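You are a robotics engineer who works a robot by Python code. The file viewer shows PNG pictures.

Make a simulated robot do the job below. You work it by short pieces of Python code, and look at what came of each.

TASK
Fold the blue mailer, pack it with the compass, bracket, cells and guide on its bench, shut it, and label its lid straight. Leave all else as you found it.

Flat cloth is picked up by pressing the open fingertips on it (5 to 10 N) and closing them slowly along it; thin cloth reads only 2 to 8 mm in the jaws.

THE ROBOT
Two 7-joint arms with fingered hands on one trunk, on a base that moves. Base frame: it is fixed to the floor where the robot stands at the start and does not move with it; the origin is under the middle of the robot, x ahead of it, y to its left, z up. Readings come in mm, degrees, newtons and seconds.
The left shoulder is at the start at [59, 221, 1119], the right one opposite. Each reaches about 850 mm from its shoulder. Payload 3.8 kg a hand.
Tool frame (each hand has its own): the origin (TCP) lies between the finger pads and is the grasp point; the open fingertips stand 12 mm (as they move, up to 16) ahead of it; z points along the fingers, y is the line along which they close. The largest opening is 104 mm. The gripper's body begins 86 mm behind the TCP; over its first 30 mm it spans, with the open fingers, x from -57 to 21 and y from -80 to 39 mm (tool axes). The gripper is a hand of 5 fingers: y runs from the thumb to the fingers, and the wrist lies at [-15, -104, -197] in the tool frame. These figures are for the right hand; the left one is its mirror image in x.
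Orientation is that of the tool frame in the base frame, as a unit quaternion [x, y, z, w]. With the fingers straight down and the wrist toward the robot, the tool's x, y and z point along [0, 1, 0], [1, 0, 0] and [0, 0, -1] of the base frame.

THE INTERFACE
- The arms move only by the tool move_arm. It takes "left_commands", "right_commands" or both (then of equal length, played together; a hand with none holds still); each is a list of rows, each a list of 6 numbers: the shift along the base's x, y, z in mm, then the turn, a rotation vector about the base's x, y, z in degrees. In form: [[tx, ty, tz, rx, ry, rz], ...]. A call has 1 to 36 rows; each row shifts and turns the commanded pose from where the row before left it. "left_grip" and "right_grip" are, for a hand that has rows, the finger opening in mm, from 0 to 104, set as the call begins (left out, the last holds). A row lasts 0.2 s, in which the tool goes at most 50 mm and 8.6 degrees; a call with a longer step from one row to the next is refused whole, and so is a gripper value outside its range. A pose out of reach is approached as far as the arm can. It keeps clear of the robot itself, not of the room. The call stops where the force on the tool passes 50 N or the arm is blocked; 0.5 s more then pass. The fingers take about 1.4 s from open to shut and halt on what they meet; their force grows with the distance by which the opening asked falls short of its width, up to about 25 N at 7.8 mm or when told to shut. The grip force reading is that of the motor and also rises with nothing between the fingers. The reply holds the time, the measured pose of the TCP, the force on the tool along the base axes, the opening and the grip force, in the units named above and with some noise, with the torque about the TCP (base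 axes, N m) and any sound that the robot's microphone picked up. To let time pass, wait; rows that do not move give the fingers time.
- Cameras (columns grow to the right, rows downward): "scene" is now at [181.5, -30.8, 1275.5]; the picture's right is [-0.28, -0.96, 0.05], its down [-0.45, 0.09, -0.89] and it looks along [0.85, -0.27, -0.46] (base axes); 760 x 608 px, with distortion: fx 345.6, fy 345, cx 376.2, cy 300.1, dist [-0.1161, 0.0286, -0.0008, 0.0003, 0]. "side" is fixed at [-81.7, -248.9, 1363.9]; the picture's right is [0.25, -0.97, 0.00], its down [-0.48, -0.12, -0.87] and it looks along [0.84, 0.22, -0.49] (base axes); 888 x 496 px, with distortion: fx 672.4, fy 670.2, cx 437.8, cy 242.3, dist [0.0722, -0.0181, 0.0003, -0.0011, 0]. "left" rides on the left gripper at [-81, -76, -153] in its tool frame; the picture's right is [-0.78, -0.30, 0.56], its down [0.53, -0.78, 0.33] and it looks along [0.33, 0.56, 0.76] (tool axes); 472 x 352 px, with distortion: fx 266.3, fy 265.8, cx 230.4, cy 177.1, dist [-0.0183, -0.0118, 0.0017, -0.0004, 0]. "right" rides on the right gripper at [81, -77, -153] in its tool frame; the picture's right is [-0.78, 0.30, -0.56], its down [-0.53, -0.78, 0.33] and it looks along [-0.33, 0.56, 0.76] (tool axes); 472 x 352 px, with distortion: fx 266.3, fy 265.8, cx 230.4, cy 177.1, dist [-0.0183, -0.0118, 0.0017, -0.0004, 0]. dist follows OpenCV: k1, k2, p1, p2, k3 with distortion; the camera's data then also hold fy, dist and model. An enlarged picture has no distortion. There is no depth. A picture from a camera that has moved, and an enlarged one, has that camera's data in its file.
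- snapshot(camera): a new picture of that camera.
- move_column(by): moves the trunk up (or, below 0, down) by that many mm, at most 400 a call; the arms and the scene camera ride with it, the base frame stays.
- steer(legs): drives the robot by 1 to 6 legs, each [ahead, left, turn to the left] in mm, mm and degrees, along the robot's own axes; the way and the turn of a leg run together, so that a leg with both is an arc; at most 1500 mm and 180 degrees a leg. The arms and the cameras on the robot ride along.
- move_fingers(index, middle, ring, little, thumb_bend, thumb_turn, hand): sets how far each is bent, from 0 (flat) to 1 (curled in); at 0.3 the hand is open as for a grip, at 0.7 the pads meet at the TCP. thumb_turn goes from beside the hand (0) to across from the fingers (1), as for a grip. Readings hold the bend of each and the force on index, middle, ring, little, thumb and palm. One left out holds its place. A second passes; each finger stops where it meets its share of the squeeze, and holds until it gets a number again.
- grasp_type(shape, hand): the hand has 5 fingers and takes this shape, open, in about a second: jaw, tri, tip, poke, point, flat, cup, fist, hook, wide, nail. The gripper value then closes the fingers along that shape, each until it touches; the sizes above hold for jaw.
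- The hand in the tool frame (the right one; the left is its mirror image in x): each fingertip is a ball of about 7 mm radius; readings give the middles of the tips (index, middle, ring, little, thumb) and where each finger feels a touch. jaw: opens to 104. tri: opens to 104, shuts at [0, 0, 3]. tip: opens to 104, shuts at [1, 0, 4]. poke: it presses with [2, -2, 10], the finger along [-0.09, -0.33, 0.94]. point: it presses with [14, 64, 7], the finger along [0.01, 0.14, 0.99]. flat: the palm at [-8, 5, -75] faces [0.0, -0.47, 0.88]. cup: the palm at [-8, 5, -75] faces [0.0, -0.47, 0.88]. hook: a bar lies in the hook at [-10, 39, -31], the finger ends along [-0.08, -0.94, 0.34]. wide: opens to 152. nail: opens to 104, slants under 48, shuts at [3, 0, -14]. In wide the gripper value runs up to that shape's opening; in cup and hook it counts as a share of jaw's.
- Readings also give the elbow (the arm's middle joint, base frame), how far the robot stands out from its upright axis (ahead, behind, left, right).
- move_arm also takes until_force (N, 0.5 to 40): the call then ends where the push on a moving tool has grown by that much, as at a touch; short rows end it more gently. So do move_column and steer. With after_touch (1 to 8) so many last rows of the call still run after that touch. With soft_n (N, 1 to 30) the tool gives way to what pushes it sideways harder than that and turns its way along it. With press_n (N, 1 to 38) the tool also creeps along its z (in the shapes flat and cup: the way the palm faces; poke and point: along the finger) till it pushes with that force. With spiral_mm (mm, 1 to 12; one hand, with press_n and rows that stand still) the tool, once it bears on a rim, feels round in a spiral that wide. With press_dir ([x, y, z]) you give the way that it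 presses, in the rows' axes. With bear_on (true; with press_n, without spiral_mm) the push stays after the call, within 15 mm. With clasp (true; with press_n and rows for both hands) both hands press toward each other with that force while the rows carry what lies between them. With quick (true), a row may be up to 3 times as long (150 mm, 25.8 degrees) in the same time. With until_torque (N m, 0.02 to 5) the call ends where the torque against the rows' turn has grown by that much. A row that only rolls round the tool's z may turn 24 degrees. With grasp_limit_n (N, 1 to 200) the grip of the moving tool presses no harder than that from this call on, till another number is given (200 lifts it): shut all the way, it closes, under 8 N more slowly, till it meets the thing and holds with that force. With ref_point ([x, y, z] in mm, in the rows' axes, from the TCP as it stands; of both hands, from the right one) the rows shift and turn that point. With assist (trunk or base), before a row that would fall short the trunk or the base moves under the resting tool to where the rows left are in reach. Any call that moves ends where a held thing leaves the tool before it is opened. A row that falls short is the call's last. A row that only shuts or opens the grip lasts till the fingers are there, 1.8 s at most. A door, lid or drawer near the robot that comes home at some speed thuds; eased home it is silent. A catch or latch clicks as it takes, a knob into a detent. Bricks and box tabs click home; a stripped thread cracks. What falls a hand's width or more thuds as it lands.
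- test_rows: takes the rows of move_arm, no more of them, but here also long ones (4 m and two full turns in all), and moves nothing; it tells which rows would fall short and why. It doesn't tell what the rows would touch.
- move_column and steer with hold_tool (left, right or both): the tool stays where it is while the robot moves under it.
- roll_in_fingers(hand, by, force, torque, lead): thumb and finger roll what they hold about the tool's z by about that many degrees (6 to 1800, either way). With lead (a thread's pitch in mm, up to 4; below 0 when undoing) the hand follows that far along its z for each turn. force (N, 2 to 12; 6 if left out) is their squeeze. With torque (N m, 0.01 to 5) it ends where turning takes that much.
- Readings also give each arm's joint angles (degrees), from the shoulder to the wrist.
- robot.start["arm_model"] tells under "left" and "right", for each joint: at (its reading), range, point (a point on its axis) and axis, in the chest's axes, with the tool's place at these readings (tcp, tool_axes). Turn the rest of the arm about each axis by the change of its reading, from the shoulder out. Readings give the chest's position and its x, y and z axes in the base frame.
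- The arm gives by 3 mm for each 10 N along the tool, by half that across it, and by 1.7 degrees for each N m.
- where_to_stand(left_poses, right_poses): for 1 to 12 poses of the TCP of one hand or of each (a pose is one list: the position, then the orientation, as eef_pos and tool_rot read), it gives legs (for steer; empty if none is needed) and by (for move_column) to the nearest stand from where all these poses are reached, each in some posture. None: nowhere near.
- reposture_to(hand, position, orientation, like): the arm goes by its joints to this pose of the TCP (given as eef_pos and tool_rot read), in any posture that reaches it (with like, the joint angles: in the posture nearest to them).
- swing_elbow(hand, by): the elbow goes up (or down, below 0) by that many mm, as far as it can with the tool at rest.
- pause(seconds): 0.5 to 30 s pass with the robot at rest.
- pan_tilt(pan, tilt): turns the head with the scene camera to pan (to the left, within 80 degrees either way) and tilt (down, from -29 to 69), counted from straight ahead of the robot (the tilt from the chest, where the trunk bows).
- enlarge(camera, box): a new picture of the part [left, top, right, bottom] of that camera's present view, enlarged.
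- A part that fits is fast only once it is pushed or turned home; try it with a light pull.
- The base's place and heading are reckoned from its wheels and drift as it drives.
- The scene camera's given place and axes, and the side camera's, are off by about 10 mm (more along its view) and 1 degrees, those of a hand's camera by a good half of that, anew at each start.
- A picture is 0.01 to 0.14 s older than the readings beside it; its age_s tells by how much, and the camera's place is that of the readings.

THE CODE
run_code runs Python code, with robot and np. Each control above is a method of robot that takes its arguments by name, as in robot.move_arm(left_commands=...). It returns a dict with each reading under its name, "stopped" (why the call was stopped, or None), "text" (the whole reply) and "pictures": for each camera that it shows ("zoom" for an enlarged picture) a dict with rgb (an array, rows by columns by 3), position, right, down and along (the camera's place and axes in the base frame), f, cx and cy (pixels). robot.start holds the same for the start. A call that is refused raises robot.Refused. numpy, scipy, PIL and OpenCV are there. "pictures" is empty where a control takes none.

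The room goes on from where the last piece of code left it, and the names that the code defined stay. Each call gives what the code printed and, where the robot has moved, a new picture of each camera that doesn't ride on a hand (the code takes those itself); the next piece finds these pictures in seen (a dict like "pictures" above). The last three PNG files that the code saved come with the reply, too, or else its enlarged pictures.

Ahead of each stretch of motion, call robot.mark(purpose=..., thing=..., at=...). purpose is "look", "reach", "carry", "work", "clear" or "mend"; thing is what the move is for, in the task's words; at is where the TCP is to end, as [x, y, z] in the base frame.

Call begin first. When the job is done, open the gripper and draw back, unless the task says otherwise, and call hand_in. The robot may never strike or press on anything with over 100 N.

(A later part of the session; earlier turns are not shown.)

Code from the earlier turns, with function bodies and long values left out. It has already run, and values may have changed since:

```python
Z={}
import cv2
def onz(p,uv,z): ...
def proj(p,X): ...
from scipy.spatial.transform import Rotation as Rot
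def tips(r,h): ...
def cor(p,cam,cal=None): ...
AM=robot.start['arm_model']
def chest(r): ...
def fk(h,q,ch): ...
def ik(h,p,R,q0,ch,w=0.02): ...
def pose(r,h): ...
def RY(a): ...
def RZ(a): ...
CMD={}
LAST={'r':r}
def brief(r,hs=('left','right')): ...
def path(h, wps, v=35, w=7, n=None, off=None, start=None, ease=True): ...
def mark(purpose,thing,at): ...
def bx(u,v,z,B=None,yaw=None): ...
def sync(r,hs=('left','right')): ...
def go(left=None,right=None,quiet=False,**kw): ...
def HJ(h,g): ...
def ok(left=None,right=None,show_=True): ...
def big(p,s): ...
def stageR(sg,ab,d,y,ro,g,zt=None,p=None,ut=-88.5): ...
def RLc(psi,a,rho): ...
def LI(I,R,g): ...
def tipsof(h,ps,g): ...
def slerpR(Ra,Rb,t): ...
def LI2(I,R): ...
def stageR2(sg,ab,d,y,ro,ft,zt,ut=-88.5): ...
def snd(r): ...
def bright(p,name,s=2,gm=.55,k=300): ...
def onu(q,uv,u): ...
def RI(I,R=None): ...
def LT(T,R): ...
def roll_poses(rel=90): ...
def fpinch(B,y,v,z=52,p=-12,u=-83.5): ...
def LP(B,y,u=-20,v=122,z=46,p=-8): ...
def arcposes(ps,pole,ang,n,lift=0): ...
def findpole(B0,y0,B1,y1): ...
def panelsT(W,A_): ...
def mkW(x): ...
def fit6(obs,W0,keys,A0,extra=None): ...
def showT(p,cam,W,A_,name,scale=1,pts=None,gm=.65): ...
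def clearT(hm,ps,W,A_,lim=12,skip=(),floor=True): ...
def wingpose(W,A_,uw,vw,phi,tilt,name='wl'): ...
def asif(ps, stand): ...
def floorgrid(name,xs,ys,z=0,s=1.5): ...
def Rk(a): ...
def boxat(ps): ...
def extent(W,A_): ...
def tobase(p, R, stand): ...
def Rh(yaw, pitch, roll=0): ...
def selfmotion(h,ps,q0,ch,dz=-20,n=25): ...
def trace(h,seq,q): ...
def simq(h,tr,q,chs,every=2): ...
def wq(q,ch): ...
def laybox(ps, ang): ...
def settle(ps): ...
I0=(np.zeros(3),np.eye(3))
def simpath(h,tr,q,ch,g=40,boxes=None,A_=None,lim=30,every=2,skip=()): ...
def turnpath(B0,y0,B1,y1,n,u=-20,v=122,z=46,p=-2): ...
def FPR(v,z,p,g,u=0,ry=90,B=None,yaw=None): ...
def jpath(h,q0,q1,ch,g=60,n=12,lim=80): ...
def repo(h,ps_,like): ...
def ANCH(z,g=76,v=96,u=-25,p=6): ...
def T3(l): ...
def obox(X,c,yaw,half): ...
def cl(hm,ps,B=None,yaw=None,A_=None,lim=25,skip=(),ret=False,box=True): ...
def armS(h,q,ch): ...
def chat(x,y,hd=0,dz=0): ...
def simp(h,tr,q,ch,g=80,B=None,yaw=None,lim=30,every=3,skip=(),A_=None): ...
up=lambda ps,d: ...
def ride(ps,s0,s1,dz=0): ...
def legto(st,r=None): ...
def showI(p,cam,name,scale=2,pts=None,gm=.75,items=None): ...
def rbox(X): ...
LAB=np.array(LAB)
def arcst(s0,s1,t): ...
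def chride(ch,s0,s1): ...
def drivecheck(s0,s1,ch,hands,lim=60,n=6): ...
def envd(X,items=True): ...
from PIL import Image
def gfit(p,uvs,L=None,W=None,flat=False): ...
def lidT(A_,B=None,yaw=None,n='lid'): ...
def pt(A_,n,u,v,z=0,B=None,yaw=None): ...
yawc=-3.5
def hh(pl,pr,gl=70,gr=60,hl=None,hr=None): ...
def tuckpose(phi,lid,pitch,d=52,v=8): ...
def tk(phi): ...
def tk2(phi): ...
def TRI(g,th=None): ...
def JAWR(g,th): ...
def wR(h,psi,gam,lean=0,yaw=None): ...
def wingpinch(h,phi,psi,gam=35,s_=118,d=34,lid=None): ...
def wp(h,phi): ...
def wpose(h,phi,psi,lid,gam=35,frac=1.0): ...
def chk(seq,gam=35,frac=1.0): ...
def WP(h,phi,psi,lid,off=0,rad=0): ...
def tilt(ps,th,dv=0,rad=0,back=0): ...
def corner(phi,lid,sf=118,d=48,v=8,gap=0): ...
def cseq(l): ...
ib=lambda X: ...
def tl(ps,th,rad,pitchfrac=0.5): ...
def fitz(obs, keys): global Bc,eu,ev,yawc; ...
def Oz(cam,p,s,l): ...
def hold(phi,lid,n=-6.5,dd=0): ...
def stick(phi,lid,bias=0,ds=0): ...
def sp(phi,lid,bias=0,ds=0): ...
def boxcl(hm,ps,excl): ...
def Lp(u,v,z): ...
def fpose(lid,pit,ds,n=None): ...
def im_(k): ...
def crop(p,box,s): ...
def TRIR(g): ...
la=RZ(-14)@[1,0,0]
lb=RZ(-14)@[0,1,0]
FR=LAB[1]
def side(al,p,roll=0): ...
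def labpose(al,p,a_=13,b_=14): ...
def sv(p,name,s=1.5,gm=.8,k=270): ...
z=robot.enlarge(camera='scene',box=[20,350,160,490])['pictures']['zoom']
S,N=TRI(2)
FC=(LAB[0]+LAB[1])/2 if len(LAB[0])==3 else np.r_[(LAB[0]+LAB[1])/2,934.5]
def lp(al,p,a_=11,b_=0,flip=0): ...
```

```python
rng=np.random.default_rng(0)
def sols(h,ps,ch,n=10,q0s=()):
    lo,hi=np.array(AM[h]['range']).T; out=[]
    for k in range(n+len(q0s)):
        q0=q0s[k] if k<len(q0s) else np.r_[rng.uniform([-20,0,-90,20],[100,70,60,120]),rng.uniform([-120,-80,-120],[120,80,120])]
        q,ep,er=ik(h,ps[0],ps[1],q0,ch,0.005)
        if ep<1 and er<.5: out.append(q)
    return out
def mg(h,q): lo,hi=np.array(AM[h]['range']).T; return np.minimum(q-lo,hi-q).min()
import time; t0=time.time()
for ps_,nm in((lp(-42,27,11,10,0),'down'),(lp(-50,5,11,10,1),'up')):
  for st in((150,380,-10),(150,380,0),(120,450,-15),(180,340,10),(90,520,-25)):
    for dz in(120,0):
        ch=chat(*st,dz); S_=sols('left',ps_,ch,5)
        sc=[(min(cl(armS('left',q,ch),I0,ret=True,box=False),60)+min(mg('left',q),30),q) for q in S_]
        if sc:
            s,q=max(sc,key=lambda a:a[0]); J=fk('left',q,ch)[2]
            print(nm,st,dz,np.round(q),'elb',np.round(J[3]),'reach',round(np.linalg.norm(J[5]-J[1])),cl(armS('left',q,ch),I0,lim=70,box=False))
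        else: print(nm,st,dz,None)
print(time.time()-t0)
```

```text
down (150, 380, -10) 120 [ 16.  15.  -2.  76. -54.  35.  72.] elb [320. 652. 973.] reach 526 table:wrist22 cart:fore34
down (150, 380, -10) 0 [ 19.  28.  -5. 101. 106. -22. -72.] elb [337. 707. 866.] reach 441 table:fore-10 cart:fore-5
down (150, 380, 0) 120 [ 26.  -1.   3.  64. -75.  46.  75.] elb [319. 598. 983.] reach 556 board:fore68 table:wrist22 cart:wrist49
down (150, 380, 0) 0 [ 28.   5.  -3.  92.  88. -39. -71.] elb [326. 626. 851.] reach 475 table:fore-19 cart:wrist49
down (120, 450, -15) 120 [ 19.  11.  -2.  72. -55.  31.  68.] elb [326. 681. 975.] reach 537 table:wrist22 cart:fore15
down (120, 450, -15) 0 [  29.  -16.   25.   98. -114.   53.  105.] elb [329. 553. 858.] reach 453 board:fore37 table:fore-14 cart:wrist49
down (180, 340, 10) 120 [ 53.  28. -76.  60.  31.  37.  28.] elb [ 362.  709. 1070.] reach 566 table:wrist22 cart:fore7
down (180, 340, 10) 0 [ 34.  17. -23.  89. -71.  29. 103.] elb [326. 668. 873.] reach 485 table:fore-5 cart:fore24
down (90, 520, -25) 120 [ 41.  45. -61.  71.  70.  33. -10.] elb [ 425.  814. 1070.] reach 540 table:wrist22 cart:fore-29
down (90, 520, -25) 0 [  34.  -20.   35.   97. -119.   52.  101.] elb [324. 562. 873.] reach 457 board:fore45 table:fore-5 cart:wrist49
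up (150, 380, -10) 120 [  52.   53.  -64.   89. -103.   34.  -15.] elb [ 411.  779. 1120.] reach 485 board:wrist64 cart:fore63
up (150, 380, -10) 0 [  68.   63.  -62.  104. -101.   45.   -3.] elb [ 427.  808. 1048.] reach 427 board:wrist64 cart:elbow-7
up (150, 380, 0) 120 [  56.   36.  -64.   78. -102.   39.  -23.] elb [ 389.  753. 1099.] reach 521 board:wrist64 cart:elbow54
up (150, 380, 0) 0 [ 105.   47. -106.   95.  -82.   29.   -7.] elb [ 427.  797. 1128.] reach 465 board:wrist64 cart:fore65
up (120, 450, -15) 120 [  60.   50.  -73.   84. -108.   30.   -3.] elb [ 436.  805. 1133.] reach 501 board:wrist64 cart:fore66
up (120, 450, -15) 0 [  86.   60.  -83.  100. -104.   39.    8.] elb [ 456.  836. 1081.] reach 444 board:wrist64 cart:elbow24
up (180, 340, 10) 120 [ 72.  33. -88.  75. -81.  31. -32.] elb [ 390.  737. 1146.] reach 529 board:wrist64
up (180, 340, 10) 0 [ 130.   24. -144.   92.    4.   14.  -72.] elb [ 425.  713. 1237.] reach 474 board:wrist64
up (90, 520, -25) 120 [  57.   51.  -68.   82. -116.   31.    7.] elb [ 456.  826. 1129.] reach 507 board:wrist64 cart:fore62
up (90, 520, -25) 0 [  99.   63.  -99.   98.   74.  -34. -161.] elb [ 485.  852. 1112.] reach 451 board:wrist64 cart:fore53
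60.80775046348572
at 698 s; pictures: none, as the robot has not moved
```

```python
_AMK={}
for h in('left','right'):
    m=AM[h]; a=np.array(m['axis'],float); a/=np.linalg.norm(a,axis=1,keepdims=True)
    K=np.array([[[0,-v[2],v[1]],[v[2],0,-v[0]],[-v[1],v[0],0]] for v in a]); _AMK[h]=(np.array(m['point'],float),a,K,K@K,np.array(m['at'],float),np.array(m['tcp'],float),np.array(m['tool_axes'],float).T)
def fk(h,q,ch):
    P,a,K,K2,at,tcp,ta=_AMK[h]; th=np.radians(np.asarray(q,float)-at); Rs=np.eye(3)+np.sin(th)[:,None,None]*K+(1-np.cos(th))[:,None,None]*K2
    R=np.eye(3); t=np.zeros(3); pts=np.empty((7,3)); axs=np.empty((7,3))
    for i in range(7):
        pts[i]=R@P[i]+t; axs[i]=R@a[i]; t=t+R@(P[i]-Rs[i]@P[i]); R=R@Rs[i]
    c,C=ch
    return C@(R@tcp+t)+c, C@R@ta, pts@C.T+c, axs@C.T
def jac(h,q,ch):
    p,R,P,Ax=fk(h,q,ch); return p,R,P,np.r_[np.cross(Ax,p-P).T*np.pi/180,Ax.T*3]
def ikf(h,ps,q,ch,it=40):
    lo,hi=np.array(AM[h]['range']).T; q=np.array(q,float)
    for k in range(it):
        p,R,P,J=jac(h,q,ch); e=np.r_[ps[0]-p,np.degrees(Rot.from_matrix(ps[1]@R.T).as_rotvec())*3]
        n=np.linalg.norm(e)
        if n<.3: break
        d=J.T@np.linalg.solve(J@J.T+np.eye(6)*(0.02+0.002*n),e); d*=min(1,20/np.abs(d).max()); q=np.clip(q+d,lo+3,hi-3)
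    return q,n
def family(h,ps,q,ch,step=8,n=25):
    lo,hi=np.array(AM[h]['range']).T; q,e=ikf(h,ps,q,ch,80)
    if e>.5: return []
    out=[q]
    for sg in(1,-1):
        x=q.copy(); v0=None
        for k in range(n):
            v=np.linalg.svd(jac(h,x,ch)[3])[2][-1]
            v=v*sg*np.sign(v[2]) if v0 is None else v*np.sign(v@v0)
            v0=v; x,e=ikf(h,ps,x+step*v,ch,6)
            if e>.5 or mg(h,x)<3.5: break
            out.append(x) if sg>0 else out.insert(0,x)
    return out
def lidz(u): return 74.5+u*2.5/77
PL_in=lambda al,a_,b_: None
def placepose(pk,tilt=16,dz=0):
    # label frame at the pick -> label frame on the lid, pitched about its far edge
    M=np.c_[la,lb,[0,0,1]]; far=FC+116*la
    M2=RZ(yawc)@RY(tilt); far2=bx(58,-21,lidz(58)+dz)
    T=M2@M.T; return (far2+T@(pk[0]-far),T@pk[1])
pk=lp(-42,0,10.5,14,1); pl=placepose(pk)
print(pk[0].round(),cl(TRI(26),pk,lim=50,skip=('label',),box=False)); print(pl[0].round(),cl(TRI(2),pl,lim=50),'|',cl(TRI(20),pl,lim=50))
qa=np.array([72,33,-88,75,-81,31,-32.])
t0=time.time()
for st in((190,130,0),(190,180,0),(190,230,0),(190,130,-15),(190,200,-15),(190,260,-15),(190,130,15),(190,230,15),(180,340,10)):
    ch=chat(*st,120); o=[]
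    for ps_ in(pk,pl):
        F=family('left',ps_,qa,ch,12,12)
        if not F: o.append('none'); continue
        sc=[min(cl(armS('left',q,ch),I0,ret=True,box=False),50)+min(mg('left',q),25)-0.02*abs(q-qa).sum() for q in F]; q=F[int(np.argmax(sc))]; J=fk('left',q,ch)[2]
        o.append(f"{np.round(q)} elb {np.round(J[3])} r{np.linalg.norm(J[5]-J[1]):.0f} {cl(armS('left',q,ch),I0,lim=70,box=False)}")
    print(st,' || '.join(o))
print(time.time()-t0)
```

```text
[801. 455. 935.] board:wrist36 table:middleP20 disp:indexD10
[ 631. -186.  969.] front:middleP1 lid:middleM2 tuck:middleM2 | front:indexP-4 lid:middleM-4 tuck:middleM-4
(190, 130, 0) [ 62.  67. -82.  78. -43.  29. -70.] elb [ 345.  609. 1172.] r519 board:fore47 || [  70.  -19.  -91.   71. -147.   67.   71.] elb [ 465.  227. 1134.] r539 board:elbow63
(190, 180, 0) [ 64.  65. -85.  85. -53.  23. -58.] elb [ 353.  654. 1172.] r499 board:wrist49 || none
(190, 230, 0) [ 63.  62. -83.  89. -72.  20. -39.] elb [ 363.  696. 1162.] r484 board:wrist49 || none
(190, 130, -15) [ 64.  91. -96.  90. -13.  23. -93.] elb [ 376.  612. 1227.] r482 board:fore48 || [  94.   -6. -111.   84. -130.   59.   98.] elb [ 541.  202. 1236.] r499 board:elbow64
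(190, 200, -15) [ 66.  88. -96.  98. -30.  12. -75.] elb [ 388.  677. 1220.] r451 board:wrist49 || [  78.  -18.  -95.   62. -140.   65.   81.] elb [ 497.  225. 1166.] r562 board:elbow53
(190, 260, -15) [ 70.  83. -99. 103. -79.   7. -24.] elb [ 408.  727. 1212.] r432 board:wrist49 || none
(190, 130, 15) [ 72.  41. -89.  60. -44.  37. -72.] elb [ 335.  574. 1153.] r567 board:fore41 || none
(190, 230, 15) [ 66.  38. -81.  73. -72.  29. -46.] elb [ 339.  660. 1130.] r535 board:wrist49 || none
(180, 340, 10) [ 73.  35. -94.  80. -96.  19. -10.] elb [ 385.  746. 1150.] r513 board:wrist49 || none
1.6197991371154785
at 698 s; pictures: none, as the robot has not moved
```

```python
r=LAST['r']; s0=tuple(r['robot x, y, heading']); ch0=chest(r); qL=np.array(r['left_joint angles']); qR=np.array(r['right_joint angles']); pL=pose(r,'left'); pR=pose(r,'right')
def best(h,ps_,ch,qa,box=False,w=0.03):
    F=family(h,ps_,qa,ch,8,16)
    if not F: return None
    sc=[min(cl(armS(h,q,ch),I0,ret=True,box=box),50)+min(mg(h,q),25)-w*abs(q-qa).sum() for q in F]; return F[int(np.argmax(sc))]
def desc(h,q,ch):
    if q is None: return 'none'
    J=fk(h,q,ch)[2]; return f"{np.round(q)} elb {np.round(J[3])} r{np.linalg.norm(J[5]-J[1]):.0f} {cl(armS(h,q,ch),I0,lim=70)}"
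for st in((160,220,-8),(160,260,-10),(130,260,-10),(130,300,-14),(100,260,-10),(130,220,-5)):
    ch=ride(ch0,s0,st); q=best('left',pk,ch,qa); pr=ride(pR,s0,st)
    print(st,desc('left',q,ch),'| R',pr[0].round(),cl(HJ('right',50),pr,lim=90),cl(armS('right',qR,ch),I0,lim=90),'| L',ride(pL,s0,st)[0].round())
pl=placepose(pk,21); print(pl[0].round(),cl(TRI(2),pl,lim=50),'|',cl(TRI(12),pl,lim=50))
for st in((93,-124,0),(93,-124,-10),(130,-100,-10),(130,-60,-15),(93,-180,-10),(130,-100,-20)):
    ch=ride(ch0,s0,st); q=best('left',pl,ch,np.array([70,30,-80,95,-120,30,20.]),True); print(st,desc('left',q,ch))
```

```text
(160, 220, -8) [ 61.  69. -84.  85. -56.  18. -53.] elb [ 366.  679. 1182.] r497 board:wrist49 | R [ 662.   56. 1046.] board:cam61  | L [ 724.  382. 1185.]
(160, 260, -10) [ 61.  69. -85.  90. -73.  14. -34.] elb [ 381.  713. 1182.] r481 board:wrist49 | R [ 656.   78. 1046.] board:thumb47  | L [ 729.  402. 1185.]
(130, 260, -10) [ 64.  64. -86.  82. -64.  17. -43.] elb [ 370.  697. 1177.] r507 board:wrist49 | R [ 626.   78. 1046.] board:thumb47  | L [ 699.  402. 1185.]
(130, 300, -14) [ 64.  67. -88.  88. -82.  13. -21.] elb [ 391.  729. 1183.] r488 board:wrist49 | R [ 612.   84. 1046.] board:thumb42  | L [ 708.  402. 1185.]
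(100, 260, -10) [ 66.  59. -88.  73. -55.  20. -51.] elb [ 361.  678. 1173.] r534 board:wrist49 | R [ 596.   78. 1046.] board:palm53  | L [ 669.  402. 1185.]
(130, 220, -5) [ 65.  59. -86.  74. -52.  23. -57.] elb [ 353.  658. 1170.] r532 board:wrist49 | R [ 640.   82. 1046.] board:thumb45  | L [ 685.  411. 1185.]
[ 634. -186.  978.] front:middleP11 lid:middleM14 tuck:middleM14 | front:middleP8 lid:middleM11 tuck:middleM11
(93, -124, 0) [  68.   26.  -80.   99. -130.   61.   50.] elb [ 372.  199. 1141.] r448 
(93, -124, -10) [  71.   40.  -83.  108. -131.   60.   59.] elb [ 409.  212. 1161.] r412 
(130, -100, -10) [  69.   37.  -83.  113. -136.   65.   65.] elb [ 448.  222. 1150.] r394 
(130, -60, -15) [  68.   35.  -82.  111. -139.   68.   69.] elb [ 475.  226. 1146.] r400 board:elbow61
(93, -180, -10) [  70.   50.  -83.  114. -129.   56.   55.] elb [ 384.  203. 1172.] r389 
(130, -100, -20) [  66.   50.  -81.  121. -139.   66.   71.] elb [ 479.  226. 1158.] r358 board:elbow64
at 698 s; pictures: none, as the robot has not moved
```

```python
stP=(155,215,-8); chP=ride(ch0,s0,stP)
drivecheck(s0,stP,ch0,{'left':(pL,qL,TRI(97)),'right':(pR,qR,50)} if False else {'left':(pL,qL,97),'right':(pR,qR,50)},lim=70)
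qk=best('left',pk,chP,qa); print(desc('left',qk,chP))
zt=pk[1][:,2]
for back,up in((35,110),(35,60),(20,140)):
    pre=(pk[0]-back*zt+[0,0,up],pk[1]); qp=best('left',pre,chP,qk+[8,0,-5,5,0,0,0],w=0.2); print('pre',pre[0].round(),desc('left',qp,chP))
    for t in np.linspace(0,1,11):
        q=qL+(qp-qL)*t; p,R,J,_=fk('left',q,chP); print('   ',round(t,1),p.round(),'z',R[:,2].round(1),cl(TRI(97),(p,R),lim=80),'|',cl(armS('left',q,chP),I0,lim=70))
```

```text
[  93. -124.   -0.] leg 867 435 l [ 631.  111. 1185.] board:thumbD68  | r [ 612. -221. 1046.]  
  [100. -67.  -2.] leg 812 462 l [ 643.  156. 1185.] board:thumbD52  | r [ 617. -175. 1046.]  
  [109. -10.  -3.] leg 758 494 l [ 656.  201. 1185.] board:thumbD47  | r [ 623. -130. 1046.]  
  [118.  46.  -4.] leg 703 530 l [ 670.  245. 1185.] board:thumbD44  | r [ 630.  -84. 1046.]  
  [129. 103.  -5.] leg 649 568 l [ 686.  290. 1185.] board:thumbD46  | r [ 638.  -39. 1046.]  
  [142. 159.  -7.] leg 595 608 l [ 702.  333. 1185.] board:thumbD52  | r [ 647.    6. 1046.]  
  [155. 215.  -8.] leg 541 650 l [ 719.  377. 1185.] board:thumbD62  | r [ 657.   51. 1046.] board:cam63 
[ 64.  68. -88.  84. -50.  18. -57.] elb [ 366.  672. 1186.] r502 board:wrist49
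pre [ 775.  478. 1045.] [ 79.  82. -91.  98. -63.  27. -39.] elb [ 317.  704. 1233.] r451 board:wrist50
    0.0 [ 719.  378. 1185.] z [ 0.  0. -1.] board:thumbD64 | 
    0.1 [ 775.  413. 1190.] z [ 0.3  0.1 -1. ]  | 
    0.2 [ 818.  448. 1205.] z [ 0.5  0.3 -0.8]  | 
    0.3 [ 848.  475. 1225.] z [ 0.7  0.4 -0.6]  | 
    0.4 [ 865.  490. 1245.] z [ 0.8  0.5 -0.3] board:cam59 | 
    0.5 [ 871.  492. 1255.] z [ 0.9  0.5 -0. ] board:cam51 | 
    0.6 [ 868.  483. 1251.] z [0.9 0.3 0.2] board:wrist57 | board:wrist67
    0.7 [ 857.  469. 1226.] z [0.9 0.1 0.4] board:wrist51 | board:wrist50
    0.8 [ 838.  458. 1181.] z [ 0.9 -0.2  0.4] board:wrist45 | board:wrist39
    0.9 [ 811.  459. 1118.] z [ 0.8 -0.5  0.2] board:wrist33 | board:wrist39
    1.0 [ 775.  478. 1045.] z [ 0.7 -0.7 -0. ] board:wrist37 disp:indexD66 label:indexD49 | board:wrist50
pre [775. 478. 995.] [ 76.  79. -96.  94. -54.  21. -50.] elb [ 330.  698. 1223.] r465 board:wrist48
    0.0 [ 719.  378. 1185.] z [ 0.  0. -1.] board:thumbD64 | 
    0.1 [ 772.  412. 1181.] z [ 0.2  0.2 -1. ]  | 
    0.2 [ 815.  447. 1184.] z [ 0.4  0.3 -0.8]  | 
    0.3 [ 846.  475. 1193.] z [ 0.6  0.5 -0.6] board:cam65 | 
    0.4 [ 867.  494. 1202.] z [ 0.8  0.5 -0.4] board:cam41 | 
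    0.5 [ 877.  500. 1206.] z [ 0.9  0.5 -0.1] board:cam38 | board:wrist66
    0.6 [ 877.  495. 1197.] z [0.9 0.4 0.1] board:wrist32 | board:wrist40
    0.7 [ 868.  483. 1171.] z [0.9 0.1 0.3] board:wrist28 | board:wrist20
    0.8 [ 849.  471. 1127.] z [ 0.9 -0.2  0.3] board:wrist14 | board:wrist14
    0.9 [ 818.  467. 1066.] z [ 0.9 -0.4  0.2] board:wrist13 disp:middleM67 label:middleP60 | board:wrist25
    1.0 [775. 478. 995.] z [ 0.7 -0.7  0. ] board:wrist38 table:middleM64 disp:indexD41 label:indexD9 cart:cam77 | board:wrist48
pre [ 786.  468. 1075.] [ 85.  81. -92.  98. -67.  31. -33.] elb [ 325.  701. 1238.] r452 board:wrist53
    0.0 [ 719.  378. 1185.] z [ 0.  0. -1.] board:thumbD64 | 
    0.1 [ 777.  411. 1196.] z [ 0.3  0.1 -1. ]  | 
    0.2 [ 821.  444. 1218.] z [ 0.5  0.3 -0.8]  | 
    0.3 [ 851.  468. 1245.] z [ 0.7  0.4 -0.6]  | 
    0.4 [ 867.  480. 1270.] z [ 0.8  0.5 -0.3] board:cam74 | 
    0.5 [ 871.  478. 1285.] z [0.9 0.4 0. ] board:cam66 | 
    0.6 [ 867.  466. 1282.] z [0.9 0.3 0.2] board:cam70 | 
    0.7 [ 856.  450. 1258.] z [0.9 0.  0.4] board:wrist68 | board:wrist69
    0.8 [ 839.  440. 1212.] z [ 0.9 -0.2  0.4] board:wrist65 | board:wrist57
    0.9 [ 816.  444. 1148.] z [ 0.8 -0.5  0.3] board:wrist47 | board:wrist51
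    1.0 [ 786.  468. 1075.] z [ 0.7 -0.7 -0. ] board:wrist36 label:middleM74 | board:wrist53
at 698 s; pictures: none, as the robot has not moved
```

```python
mark('reach','label',pk[0])
lg=legto(stP); print(lg)
r=robot.steer(legs=[lg]); sync(r); brief(r); print(r['robot x, y, heading'])
ch=chest(r); qL=np.array(r['left_joint angles'])
pre=(pk[0]-30*zt+[0,0,165],pk[1]); qp=best('left',pre,ch,qk+[15,8,-5,10,-15,10,20],w=0.2); print('pre',pre[0].round(),desc('left',qp,ch))
m=99
for t in np.linspace(0,1,11):
    q=qL+(qp-qL)*t; p,R,J,_=fk('left',q,ch); m=min(m,cl(TRI(97),(p,R),ret=True),cl(armS('left',q,ch),I0,ret=True))
print('min clearance',m)
if not r['stopped'] and m>35:
    r=repo('left',pre,qp)
    p=robot.snapshot(camera='left')['pictures']['left']; Z['lp1']=p; bright(p,'a.png',2,.8,270)
```

```text
[37.1, 343.3, -7.6]
t 701.0 stopped: None
  left [717.0, 379.5, 1183.5] F [0.3, -0.2, 0.9] M [-0.04, 0.0, 0.03] gap 96.5 gf 0.1 ff [0.0, 0.1, 0.1, 0.0, 0.0, 0.0] elb [ 418.  634. 1242.]
  right [657.5, 52.8, 1046.3] F [-0.4, 0.5, -0.3] M [0.01, -0.01, -0.02] gap 49.5 gf 0.0 ff [0.0, 0.1, 0.0, 0.1, 0.0, 0.0] elb [ 357. -198. 1173.]
[155.2, 213.3, -7.9]
pre [ 778.  475. 1100.] [ 86.  83. -90.  99. -67.  34. -31.] elb [ 313.  705. 1242.] r447 
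min clearance 40.298159688003636
t 704.4 stopped: None
  left [779.3, 472.9, 1099.4] F [0.2, 0.4, 0.0] M [0.02, -0.01, 0.05] gap 96.5 gf 0.1 ff [0.1, 0.1, 0.1, 0.0, 0.0, 0.0] elb [ 314.  704. 1239.]
[82.3, 82.5, -86.1, 99.5, -68.2, 34.6, -31.1]
at 704 s; pictures: scene, side, a.png
```

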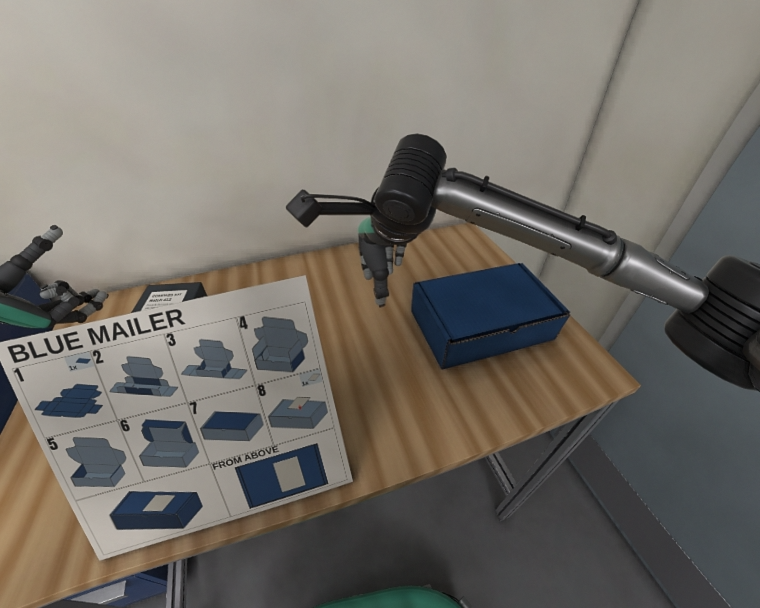

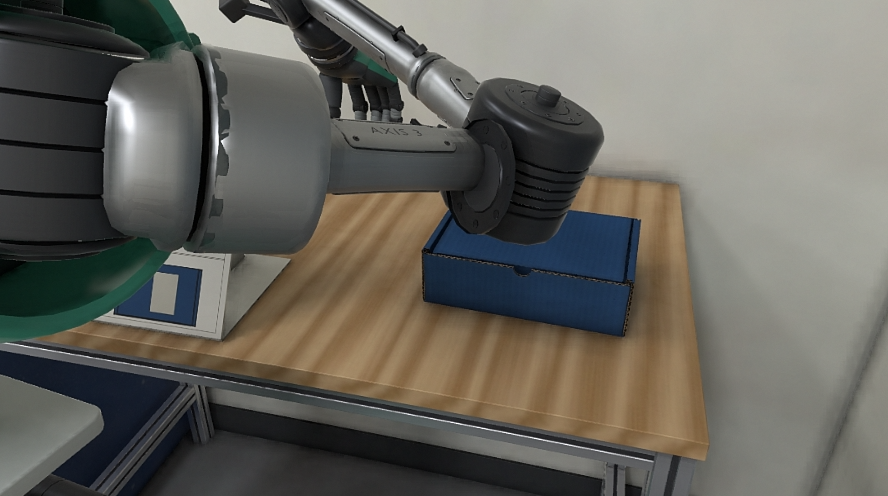

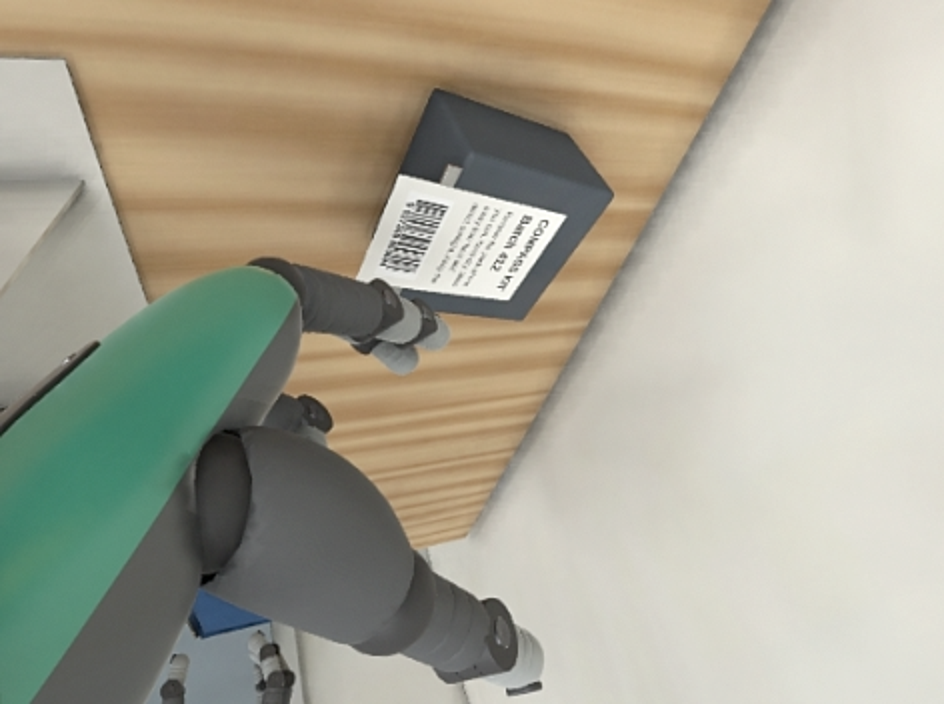

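```python
z=robot.enlarge(camera='left',box=[160,60,320,180])['pictures']['zoom']; Z['lp1z']=z
def draw(p,cam,polys,name,s=2,pts=None,gm=.9,k=255):
    q=cor(p,cam); im=cv2.resize(p['rgb'],None,fx=s,fy=s,interpolation=cv2.INTER_CUBIC); im=np.clip((im/255.)**gm*k,0,255).astype('u1')
    for P in polys:
        P=np.array(P); PP=np.concatenate([np.linspace(P[i],P[(i+1)%len(P)],6) for i in range(len(P))]); uv=(proj(q,PP)+.5)*s-.5
        cv2.polylines(im,[np.round(uv*8).astype('i4')],True,(255,0,0),1,cv2.LINE_AA,3)
    if pts is not None:
        for x in np.array(pts).reshape(-1,3):
            u=(proj(q,x)+.5)*s-.5; d=(x-q['position'])@q['along']; cv2.circle(im,(int(u[0]),int(u[1])),max(1,int(7*q['f']/d*s)),(0,255,0),1,cv2.LINE_AA)
    Image.fromarray(im).save(name)
draw(z,'left',[LAB],'a.png',2,tips(LAST['r'],'left'))
print(z['rgb'].shape,proj(cor(z,'left'),LAB)*2)
```

```text
(351, 472, 3) [[239.7 157.5]
 [109.1 470.4]
 [550.8 525. ]
 [724.2 273. ]]
at 704 s; pictures: a.png
```

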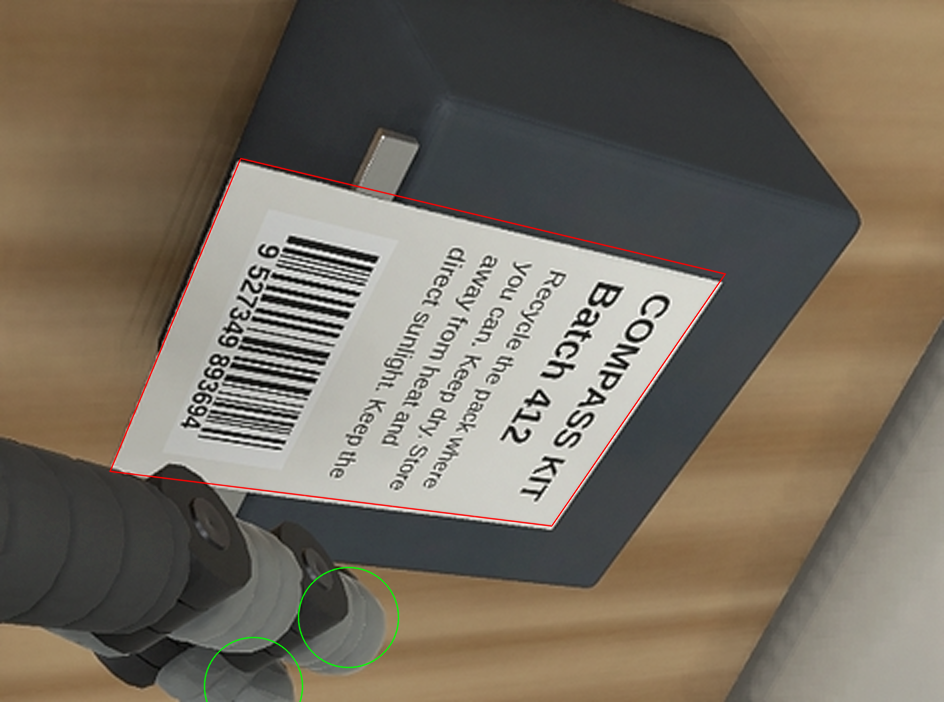

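```python
q_=cor(z,'left')
C_=onz(q_,np.array([[240,161],[110,470],[553,529],[721,283]])/2-.25,934.5); print(C_.round(1))
print('bar',[( (x-C_[0])@la).round(1) for x in onz(q_,np.array([[380,130],[418,137]])/2-.25,933.8)])
LAB=C_.copy(); la=((C_[2]-C_[1])+(C_[3]-C_[0])); print(np.linalg.norm(la)/2,np.linalg.norm(C_[0]-C_[1]),np.linalg.norm(C_[3]-C_[2])); la/=np.linalg.norm(la); lb=np.cross([0,0,1],la); FC=(C_[0]+C_[1])/2
print(np.degrees(np.arctan2(la[1],la[0])))
r=LAST['r']; ch=chest(r); qL=np.array(r['left_joint angles'])
pk=lp(-41,0,10.5,12,1); zt=pk[1][:,2]
pg=pk[0]-36*zt
tr=path('left',[(pg+[0,0,60],pk[1]),(pg,pk[1])],v=24)
simp('left',tr,qL,ch,TRI(30),lim=45,every=2)
if ok(left=tr):
    r=go(left=tr,left_grip=26); print(r['left_joint angles'])
    p=robot.snapshot(camera='left')['pictures']['left']; Z['lp2']=p; draw(p,'left',[LAB],'a.png',2,tips(r,'left'))
```

```text
[[798.9 478.4 934.5]
 [780.  404.5 934.5]
 [892.7 375.4 934.5]
 [910.9 449.7 934.5]]
bar [np.float64(23.4), np.float64(31.2)]
116.00096627569924 76.29003402103743 76.5068268991523
-14.413238280901238
   0 [ 778.  473. 1090.] [ 81.  82. -87.  99. -68.  33. -31.] 0 elb [ 314.  703. 1239.] board:palm37 | 
   2 [ 775.  475. 1050.] [ 78.  82. -89.  98. -66.  28. -36.] 0 elb [ 316.  702. 1232.] board:wrist32 | board:wrist46
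   4 [ 773.  476. 1006.] [ 73.  79. -90.  96. -61.  22. -42.] 0 elb [ 323.  699. 1222.] board:wrist32 label:indexM41 | board:wrist41
   6 [773. 476. 963.] [ 66.  76. -89.  92. -54.  19. -52.] 0 elb [ 333.  692. 1207.] board:wrist34 disp:indexD42 label:indexD11 | board:wrist46
   8 [773. 476. 934.] [ 60.  74. -86.  88. -48.  17. -60.] 0 elb [ 338.  687. 1193.] board:wrist39 table:middleP19 disp:indexD42 label:indexD20 cart:cam38 | board:wrist51
9 rows: every row is in reach
left off by [-2.2  2.3 -0.3]
t 706.5 stopped: None
  left [771.0, 478.3, 934.2] F [0.2, -0.4, 0.8] M [-0.02, -0.05, 0.01] gap 25.7 gf 0.1 ff [0.0, 0.0, 0.1, 0.1, 0.0, 0.1] elb [ 336.  688. 1194.]
  right [655.8, 51.0, 1046.2] F [0.3, -0.2, 0.1] M [0.01, -0.01, 0.02] gap 49.5 gf 0.1 ff [0.1, 0.1, 0.0, 0.0, 0.0, 0.0] elb [ 356. -201. 1174.]
  extra {"left joints allow a turn about the tool's z of": [10.0, -90.0]}
[59.2, 73.8, -84.7, 88.3, -46.7, 17.4, -61.2]
at 707 s; pictures: scene, side, a.png
```

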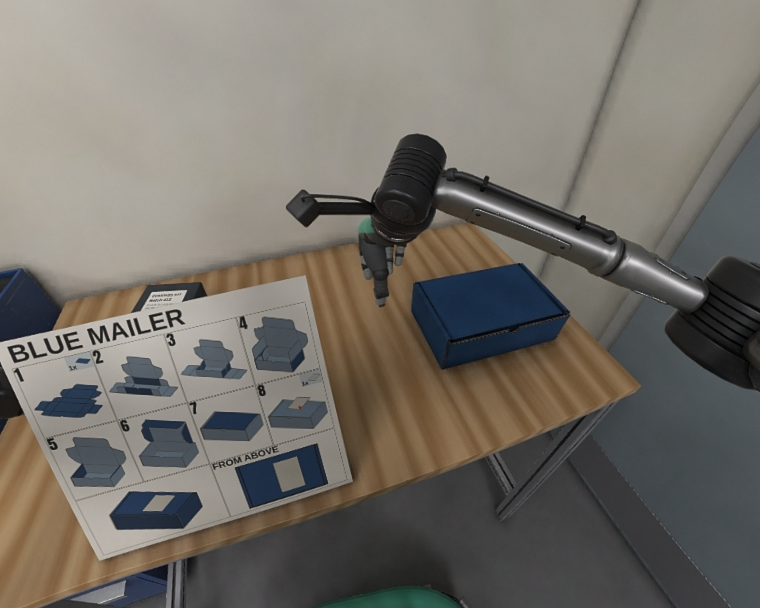

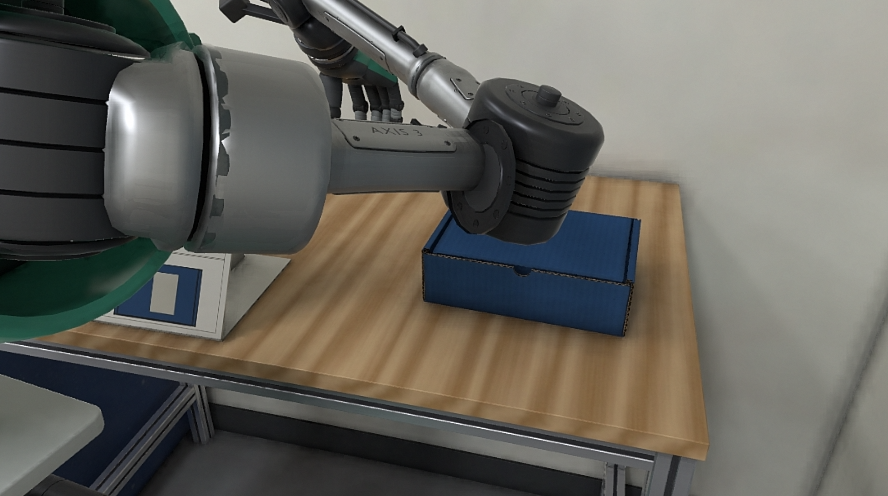

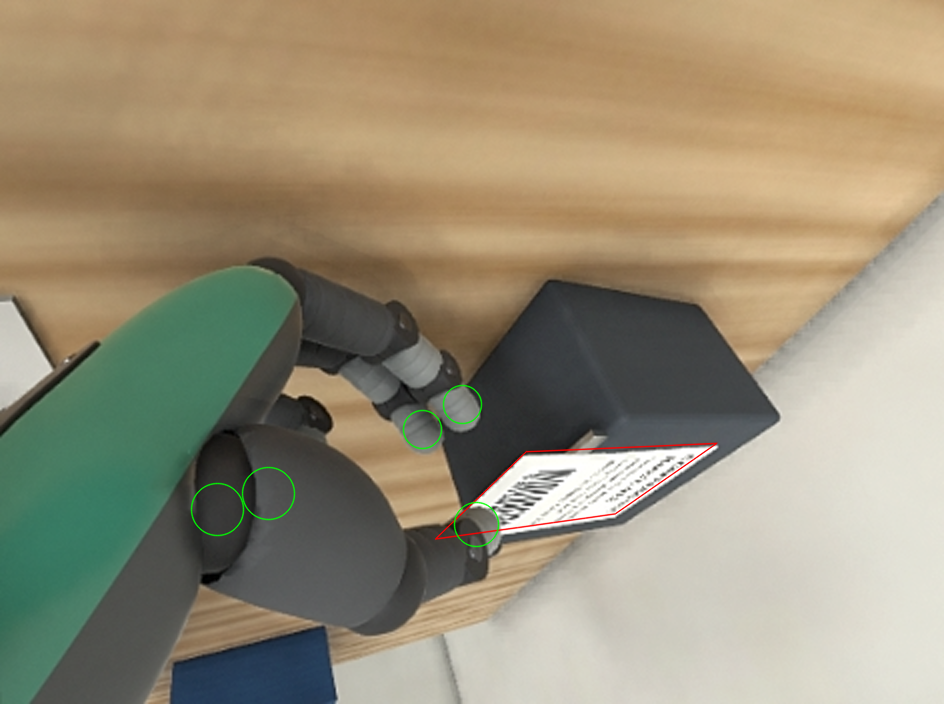

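```python
z2=robot.enlarge(camera='left',box=[195,170,375,305])['pictures']['zoom']; Z['lp2z']=z2
draw(z2,'left',[LAB],'a.png',2.4,tips(LAST['r'],'left')[[0,1,4]])
print(proj(cor(z2,'left'),LAB)*2.4, LAST['r']['left_fingertips'])
```

```text
[[ 423.5  342.6]
 [ 143.9  611.8]
 [ 698.6  535.1]
 [1014.   317.5]] [[-9.2, 19.9, 4.2], [9.4, 19.7, 3.7], [25.0, -7.3, -55.1], [36.2, -7.6, -62.1], [-0.1, -21.0, 3.5]]
at 707 s; pictures: a.png
```

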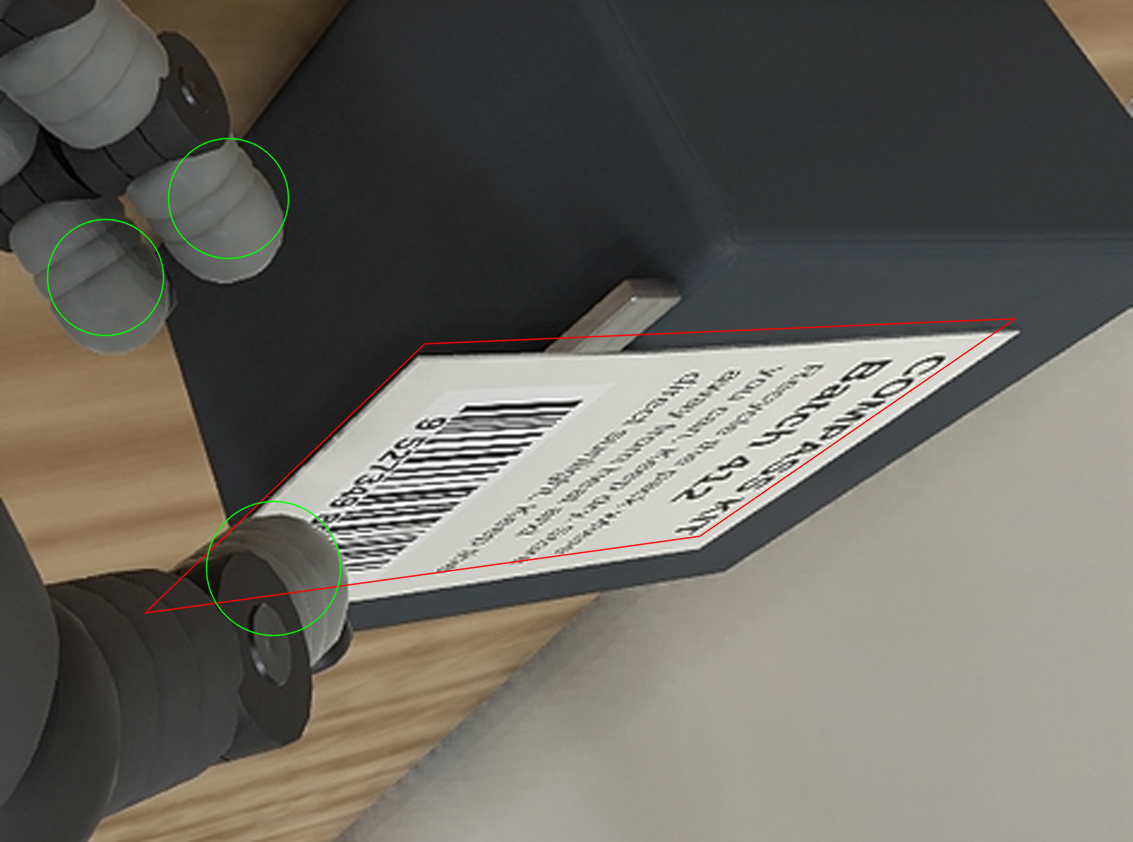

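```python
def labc(X): X=np.atleast_2d(X)-FC; return np.round(np.c_[X@la,X@lb,X[:,2]],1)
tr=path('left',[(pk[0]+[0,0,0.3],pk[1])],v=11)
if ok(left=tr):
    r=go(left=tr); print(labc(tips(r,'left')[[0,1,4]]))
    p=robot.snapshot(camera='left')['pictures']['left']; Z['lp3']=p
    z3=robot.enlarge(camera='left',box=[170,150,350,285])['pictures']['zoom']; draw(z3,'left',[LAB],'a.png',2.2,tips(r,'left')[[0,1,4]])
```

```text
5 rows: every row is in reach
left off by [ 1.9 -2.5  0.7]
t 708.0 stopped: None
  left [802.2, 449.9, 935.5] F [-1.0, 0.3, -1.1] M [0.0, 0.02, -0.02] gap 25.7 gf 0.1 ff [0.0, 0.0, 0.1, 0.0, 0.1, 0.0] elb [ 366.  667. 1189.]
  right [655.7, 51.1, 1046.3] F [0.4, -0.5, 0.9] M [-0.01, -0.01, 0.02] gap 49.5 gf 0.1 ff [0.0, 0.1, 0.0, 0.0, 0.0, 0.1] elb [ 356. -201. 1174.]
  extra {"left joints allow a turn about the tool's z of": [10.0, -70.0]}
[[ 18.   17.8 -18.9]
 [  9.2   1.4 -18.7]
 [ 13.6   9.9  22. ]]
at 708 s; pictures: scene, side, a.png
```

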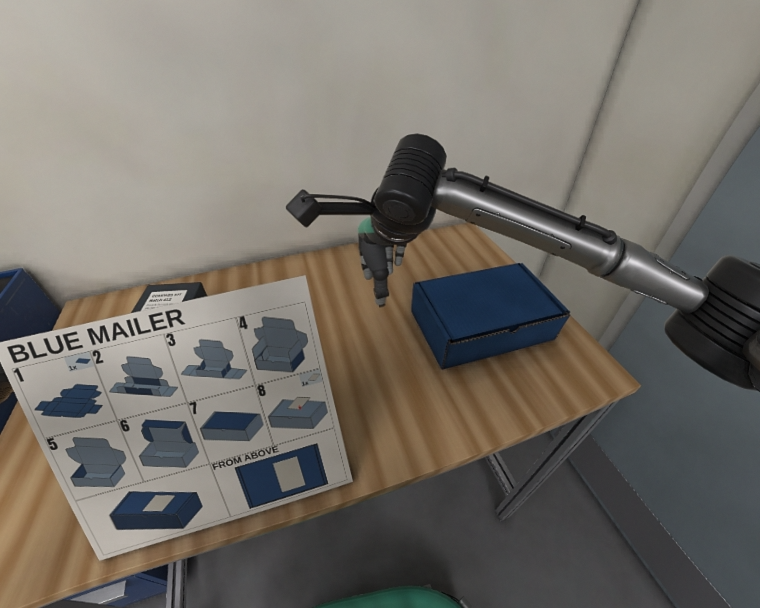

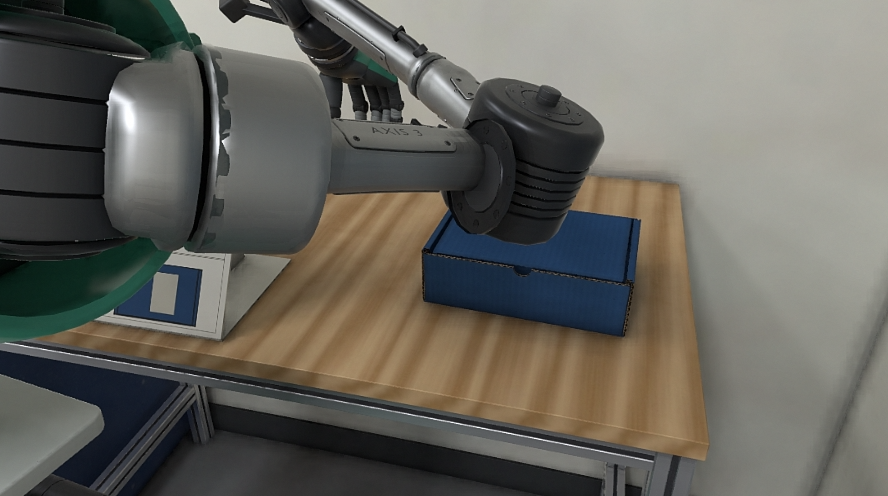

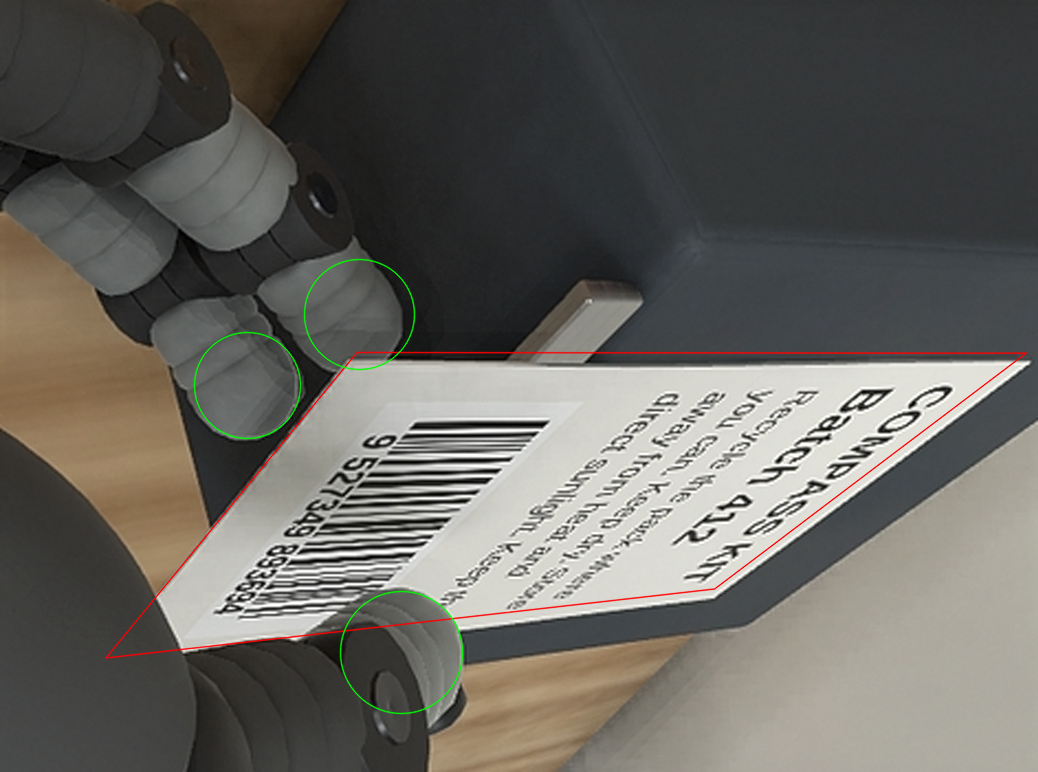

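```python
r=go(left=[(CMD['left'][0]-2.3*la+[0,0,-0.8],pk[1])],left_grip=16,quiet=True); print(labc(tips(r,'left')[[0,1,4]]))
r=robot.move_arm(left_commands=[[0]*6],left_grip=0,grasp_limit_n=12); sync(r,('left',)); brief(r,('left',)); print(labc(tips(r,'left')[[0,1,4]]),r['left_fingertips'])
z3=robot.enlarge(camera='left',box=[170,150,350,285])['pictures']['zoom']; Z['lp4z']=z3; draw(z3,'left',[LAB],'a.png',2.2)
```

```text
[[ 13.1  19.8 -15.9]
 [  5.6   3.6 -14.8]
 [  9.1  12.4  16. ]]
t 710.0 stopped: None
  left [800.9, 451.1, 935.1] F [1.4, -0.8, 1.8] M [0.05, -0.07, 0.02] gap 0.1 gf 12.3 ff [2.8, 4.5, 0.1, 0.0, 9.4, 0.0] elb [ 363.  669. 1184.]
  extra {'left_mean force': [0.15, -0.11, 0.22], 'left_touch': [[-5.3, -0.7, 4.7], [9.1, -0.2, 2.9], None, None, [-0.8, -0.6, 1.9]], 'right_mean force': [0.07, -0.02, 0.08], "left joints allow a turn about the tool's z of": [10.0, -70.0]}
[[15.3 18.4 -2.9]
 [ 7.5  3.1 -4.2]
 [11.2 11.4  7.2]] [[-8.5, 3.5, 3.1], [8.7, 4.8, 3.0], [24.0, -6.5, -58.3], [36.0, -7.9, -64.3], [-0.4, -6.6, 2.6]]
at 710 s; pictures: scene, side, a.png
```

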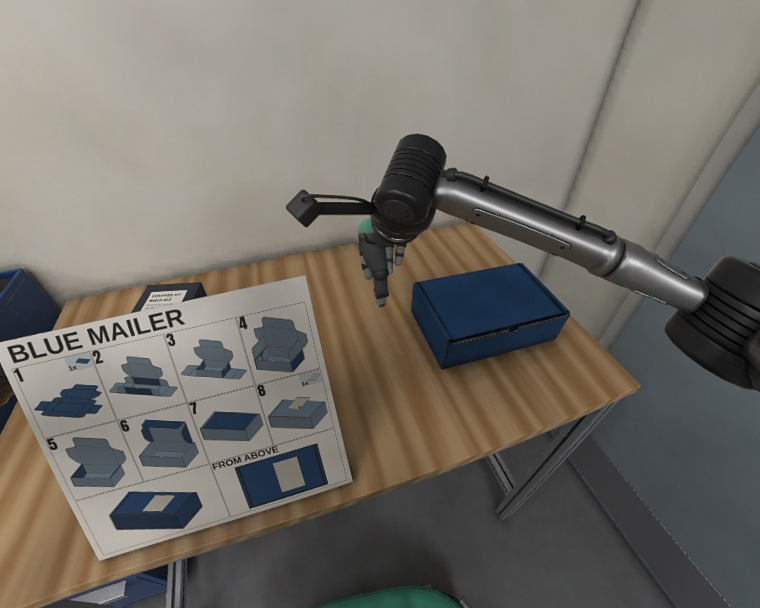

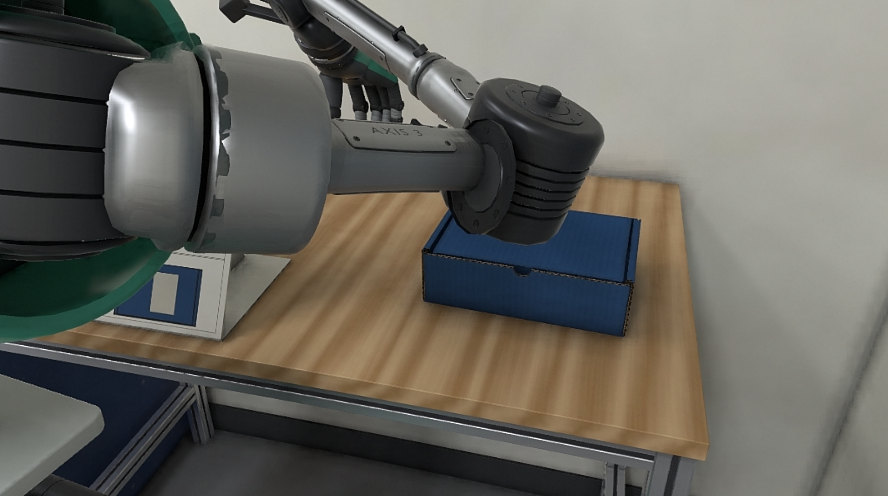

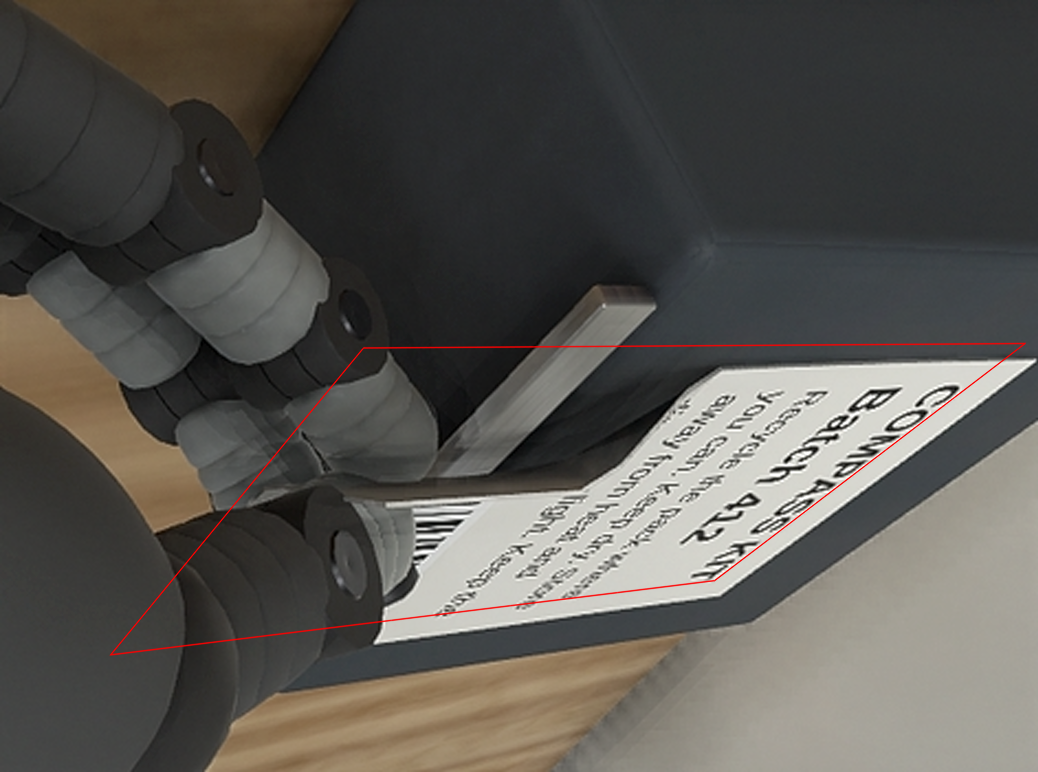

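```python
p=robot.snapshot(camera='left')['pictures']['left']; bright(p,'a.png',2,.7,280)
p=robot.snapshot(camera='right')['pictures']['right']; bright(p,'b.png',2,.7,280)
p=robot.enlarge(camera='scene',box=[110,265,230,355])['pictures']['zoom']; bright(p,'c.png',1.2,.7,280)
```

```text
at 710 s; pictures: a.png, b.png, c.png
```

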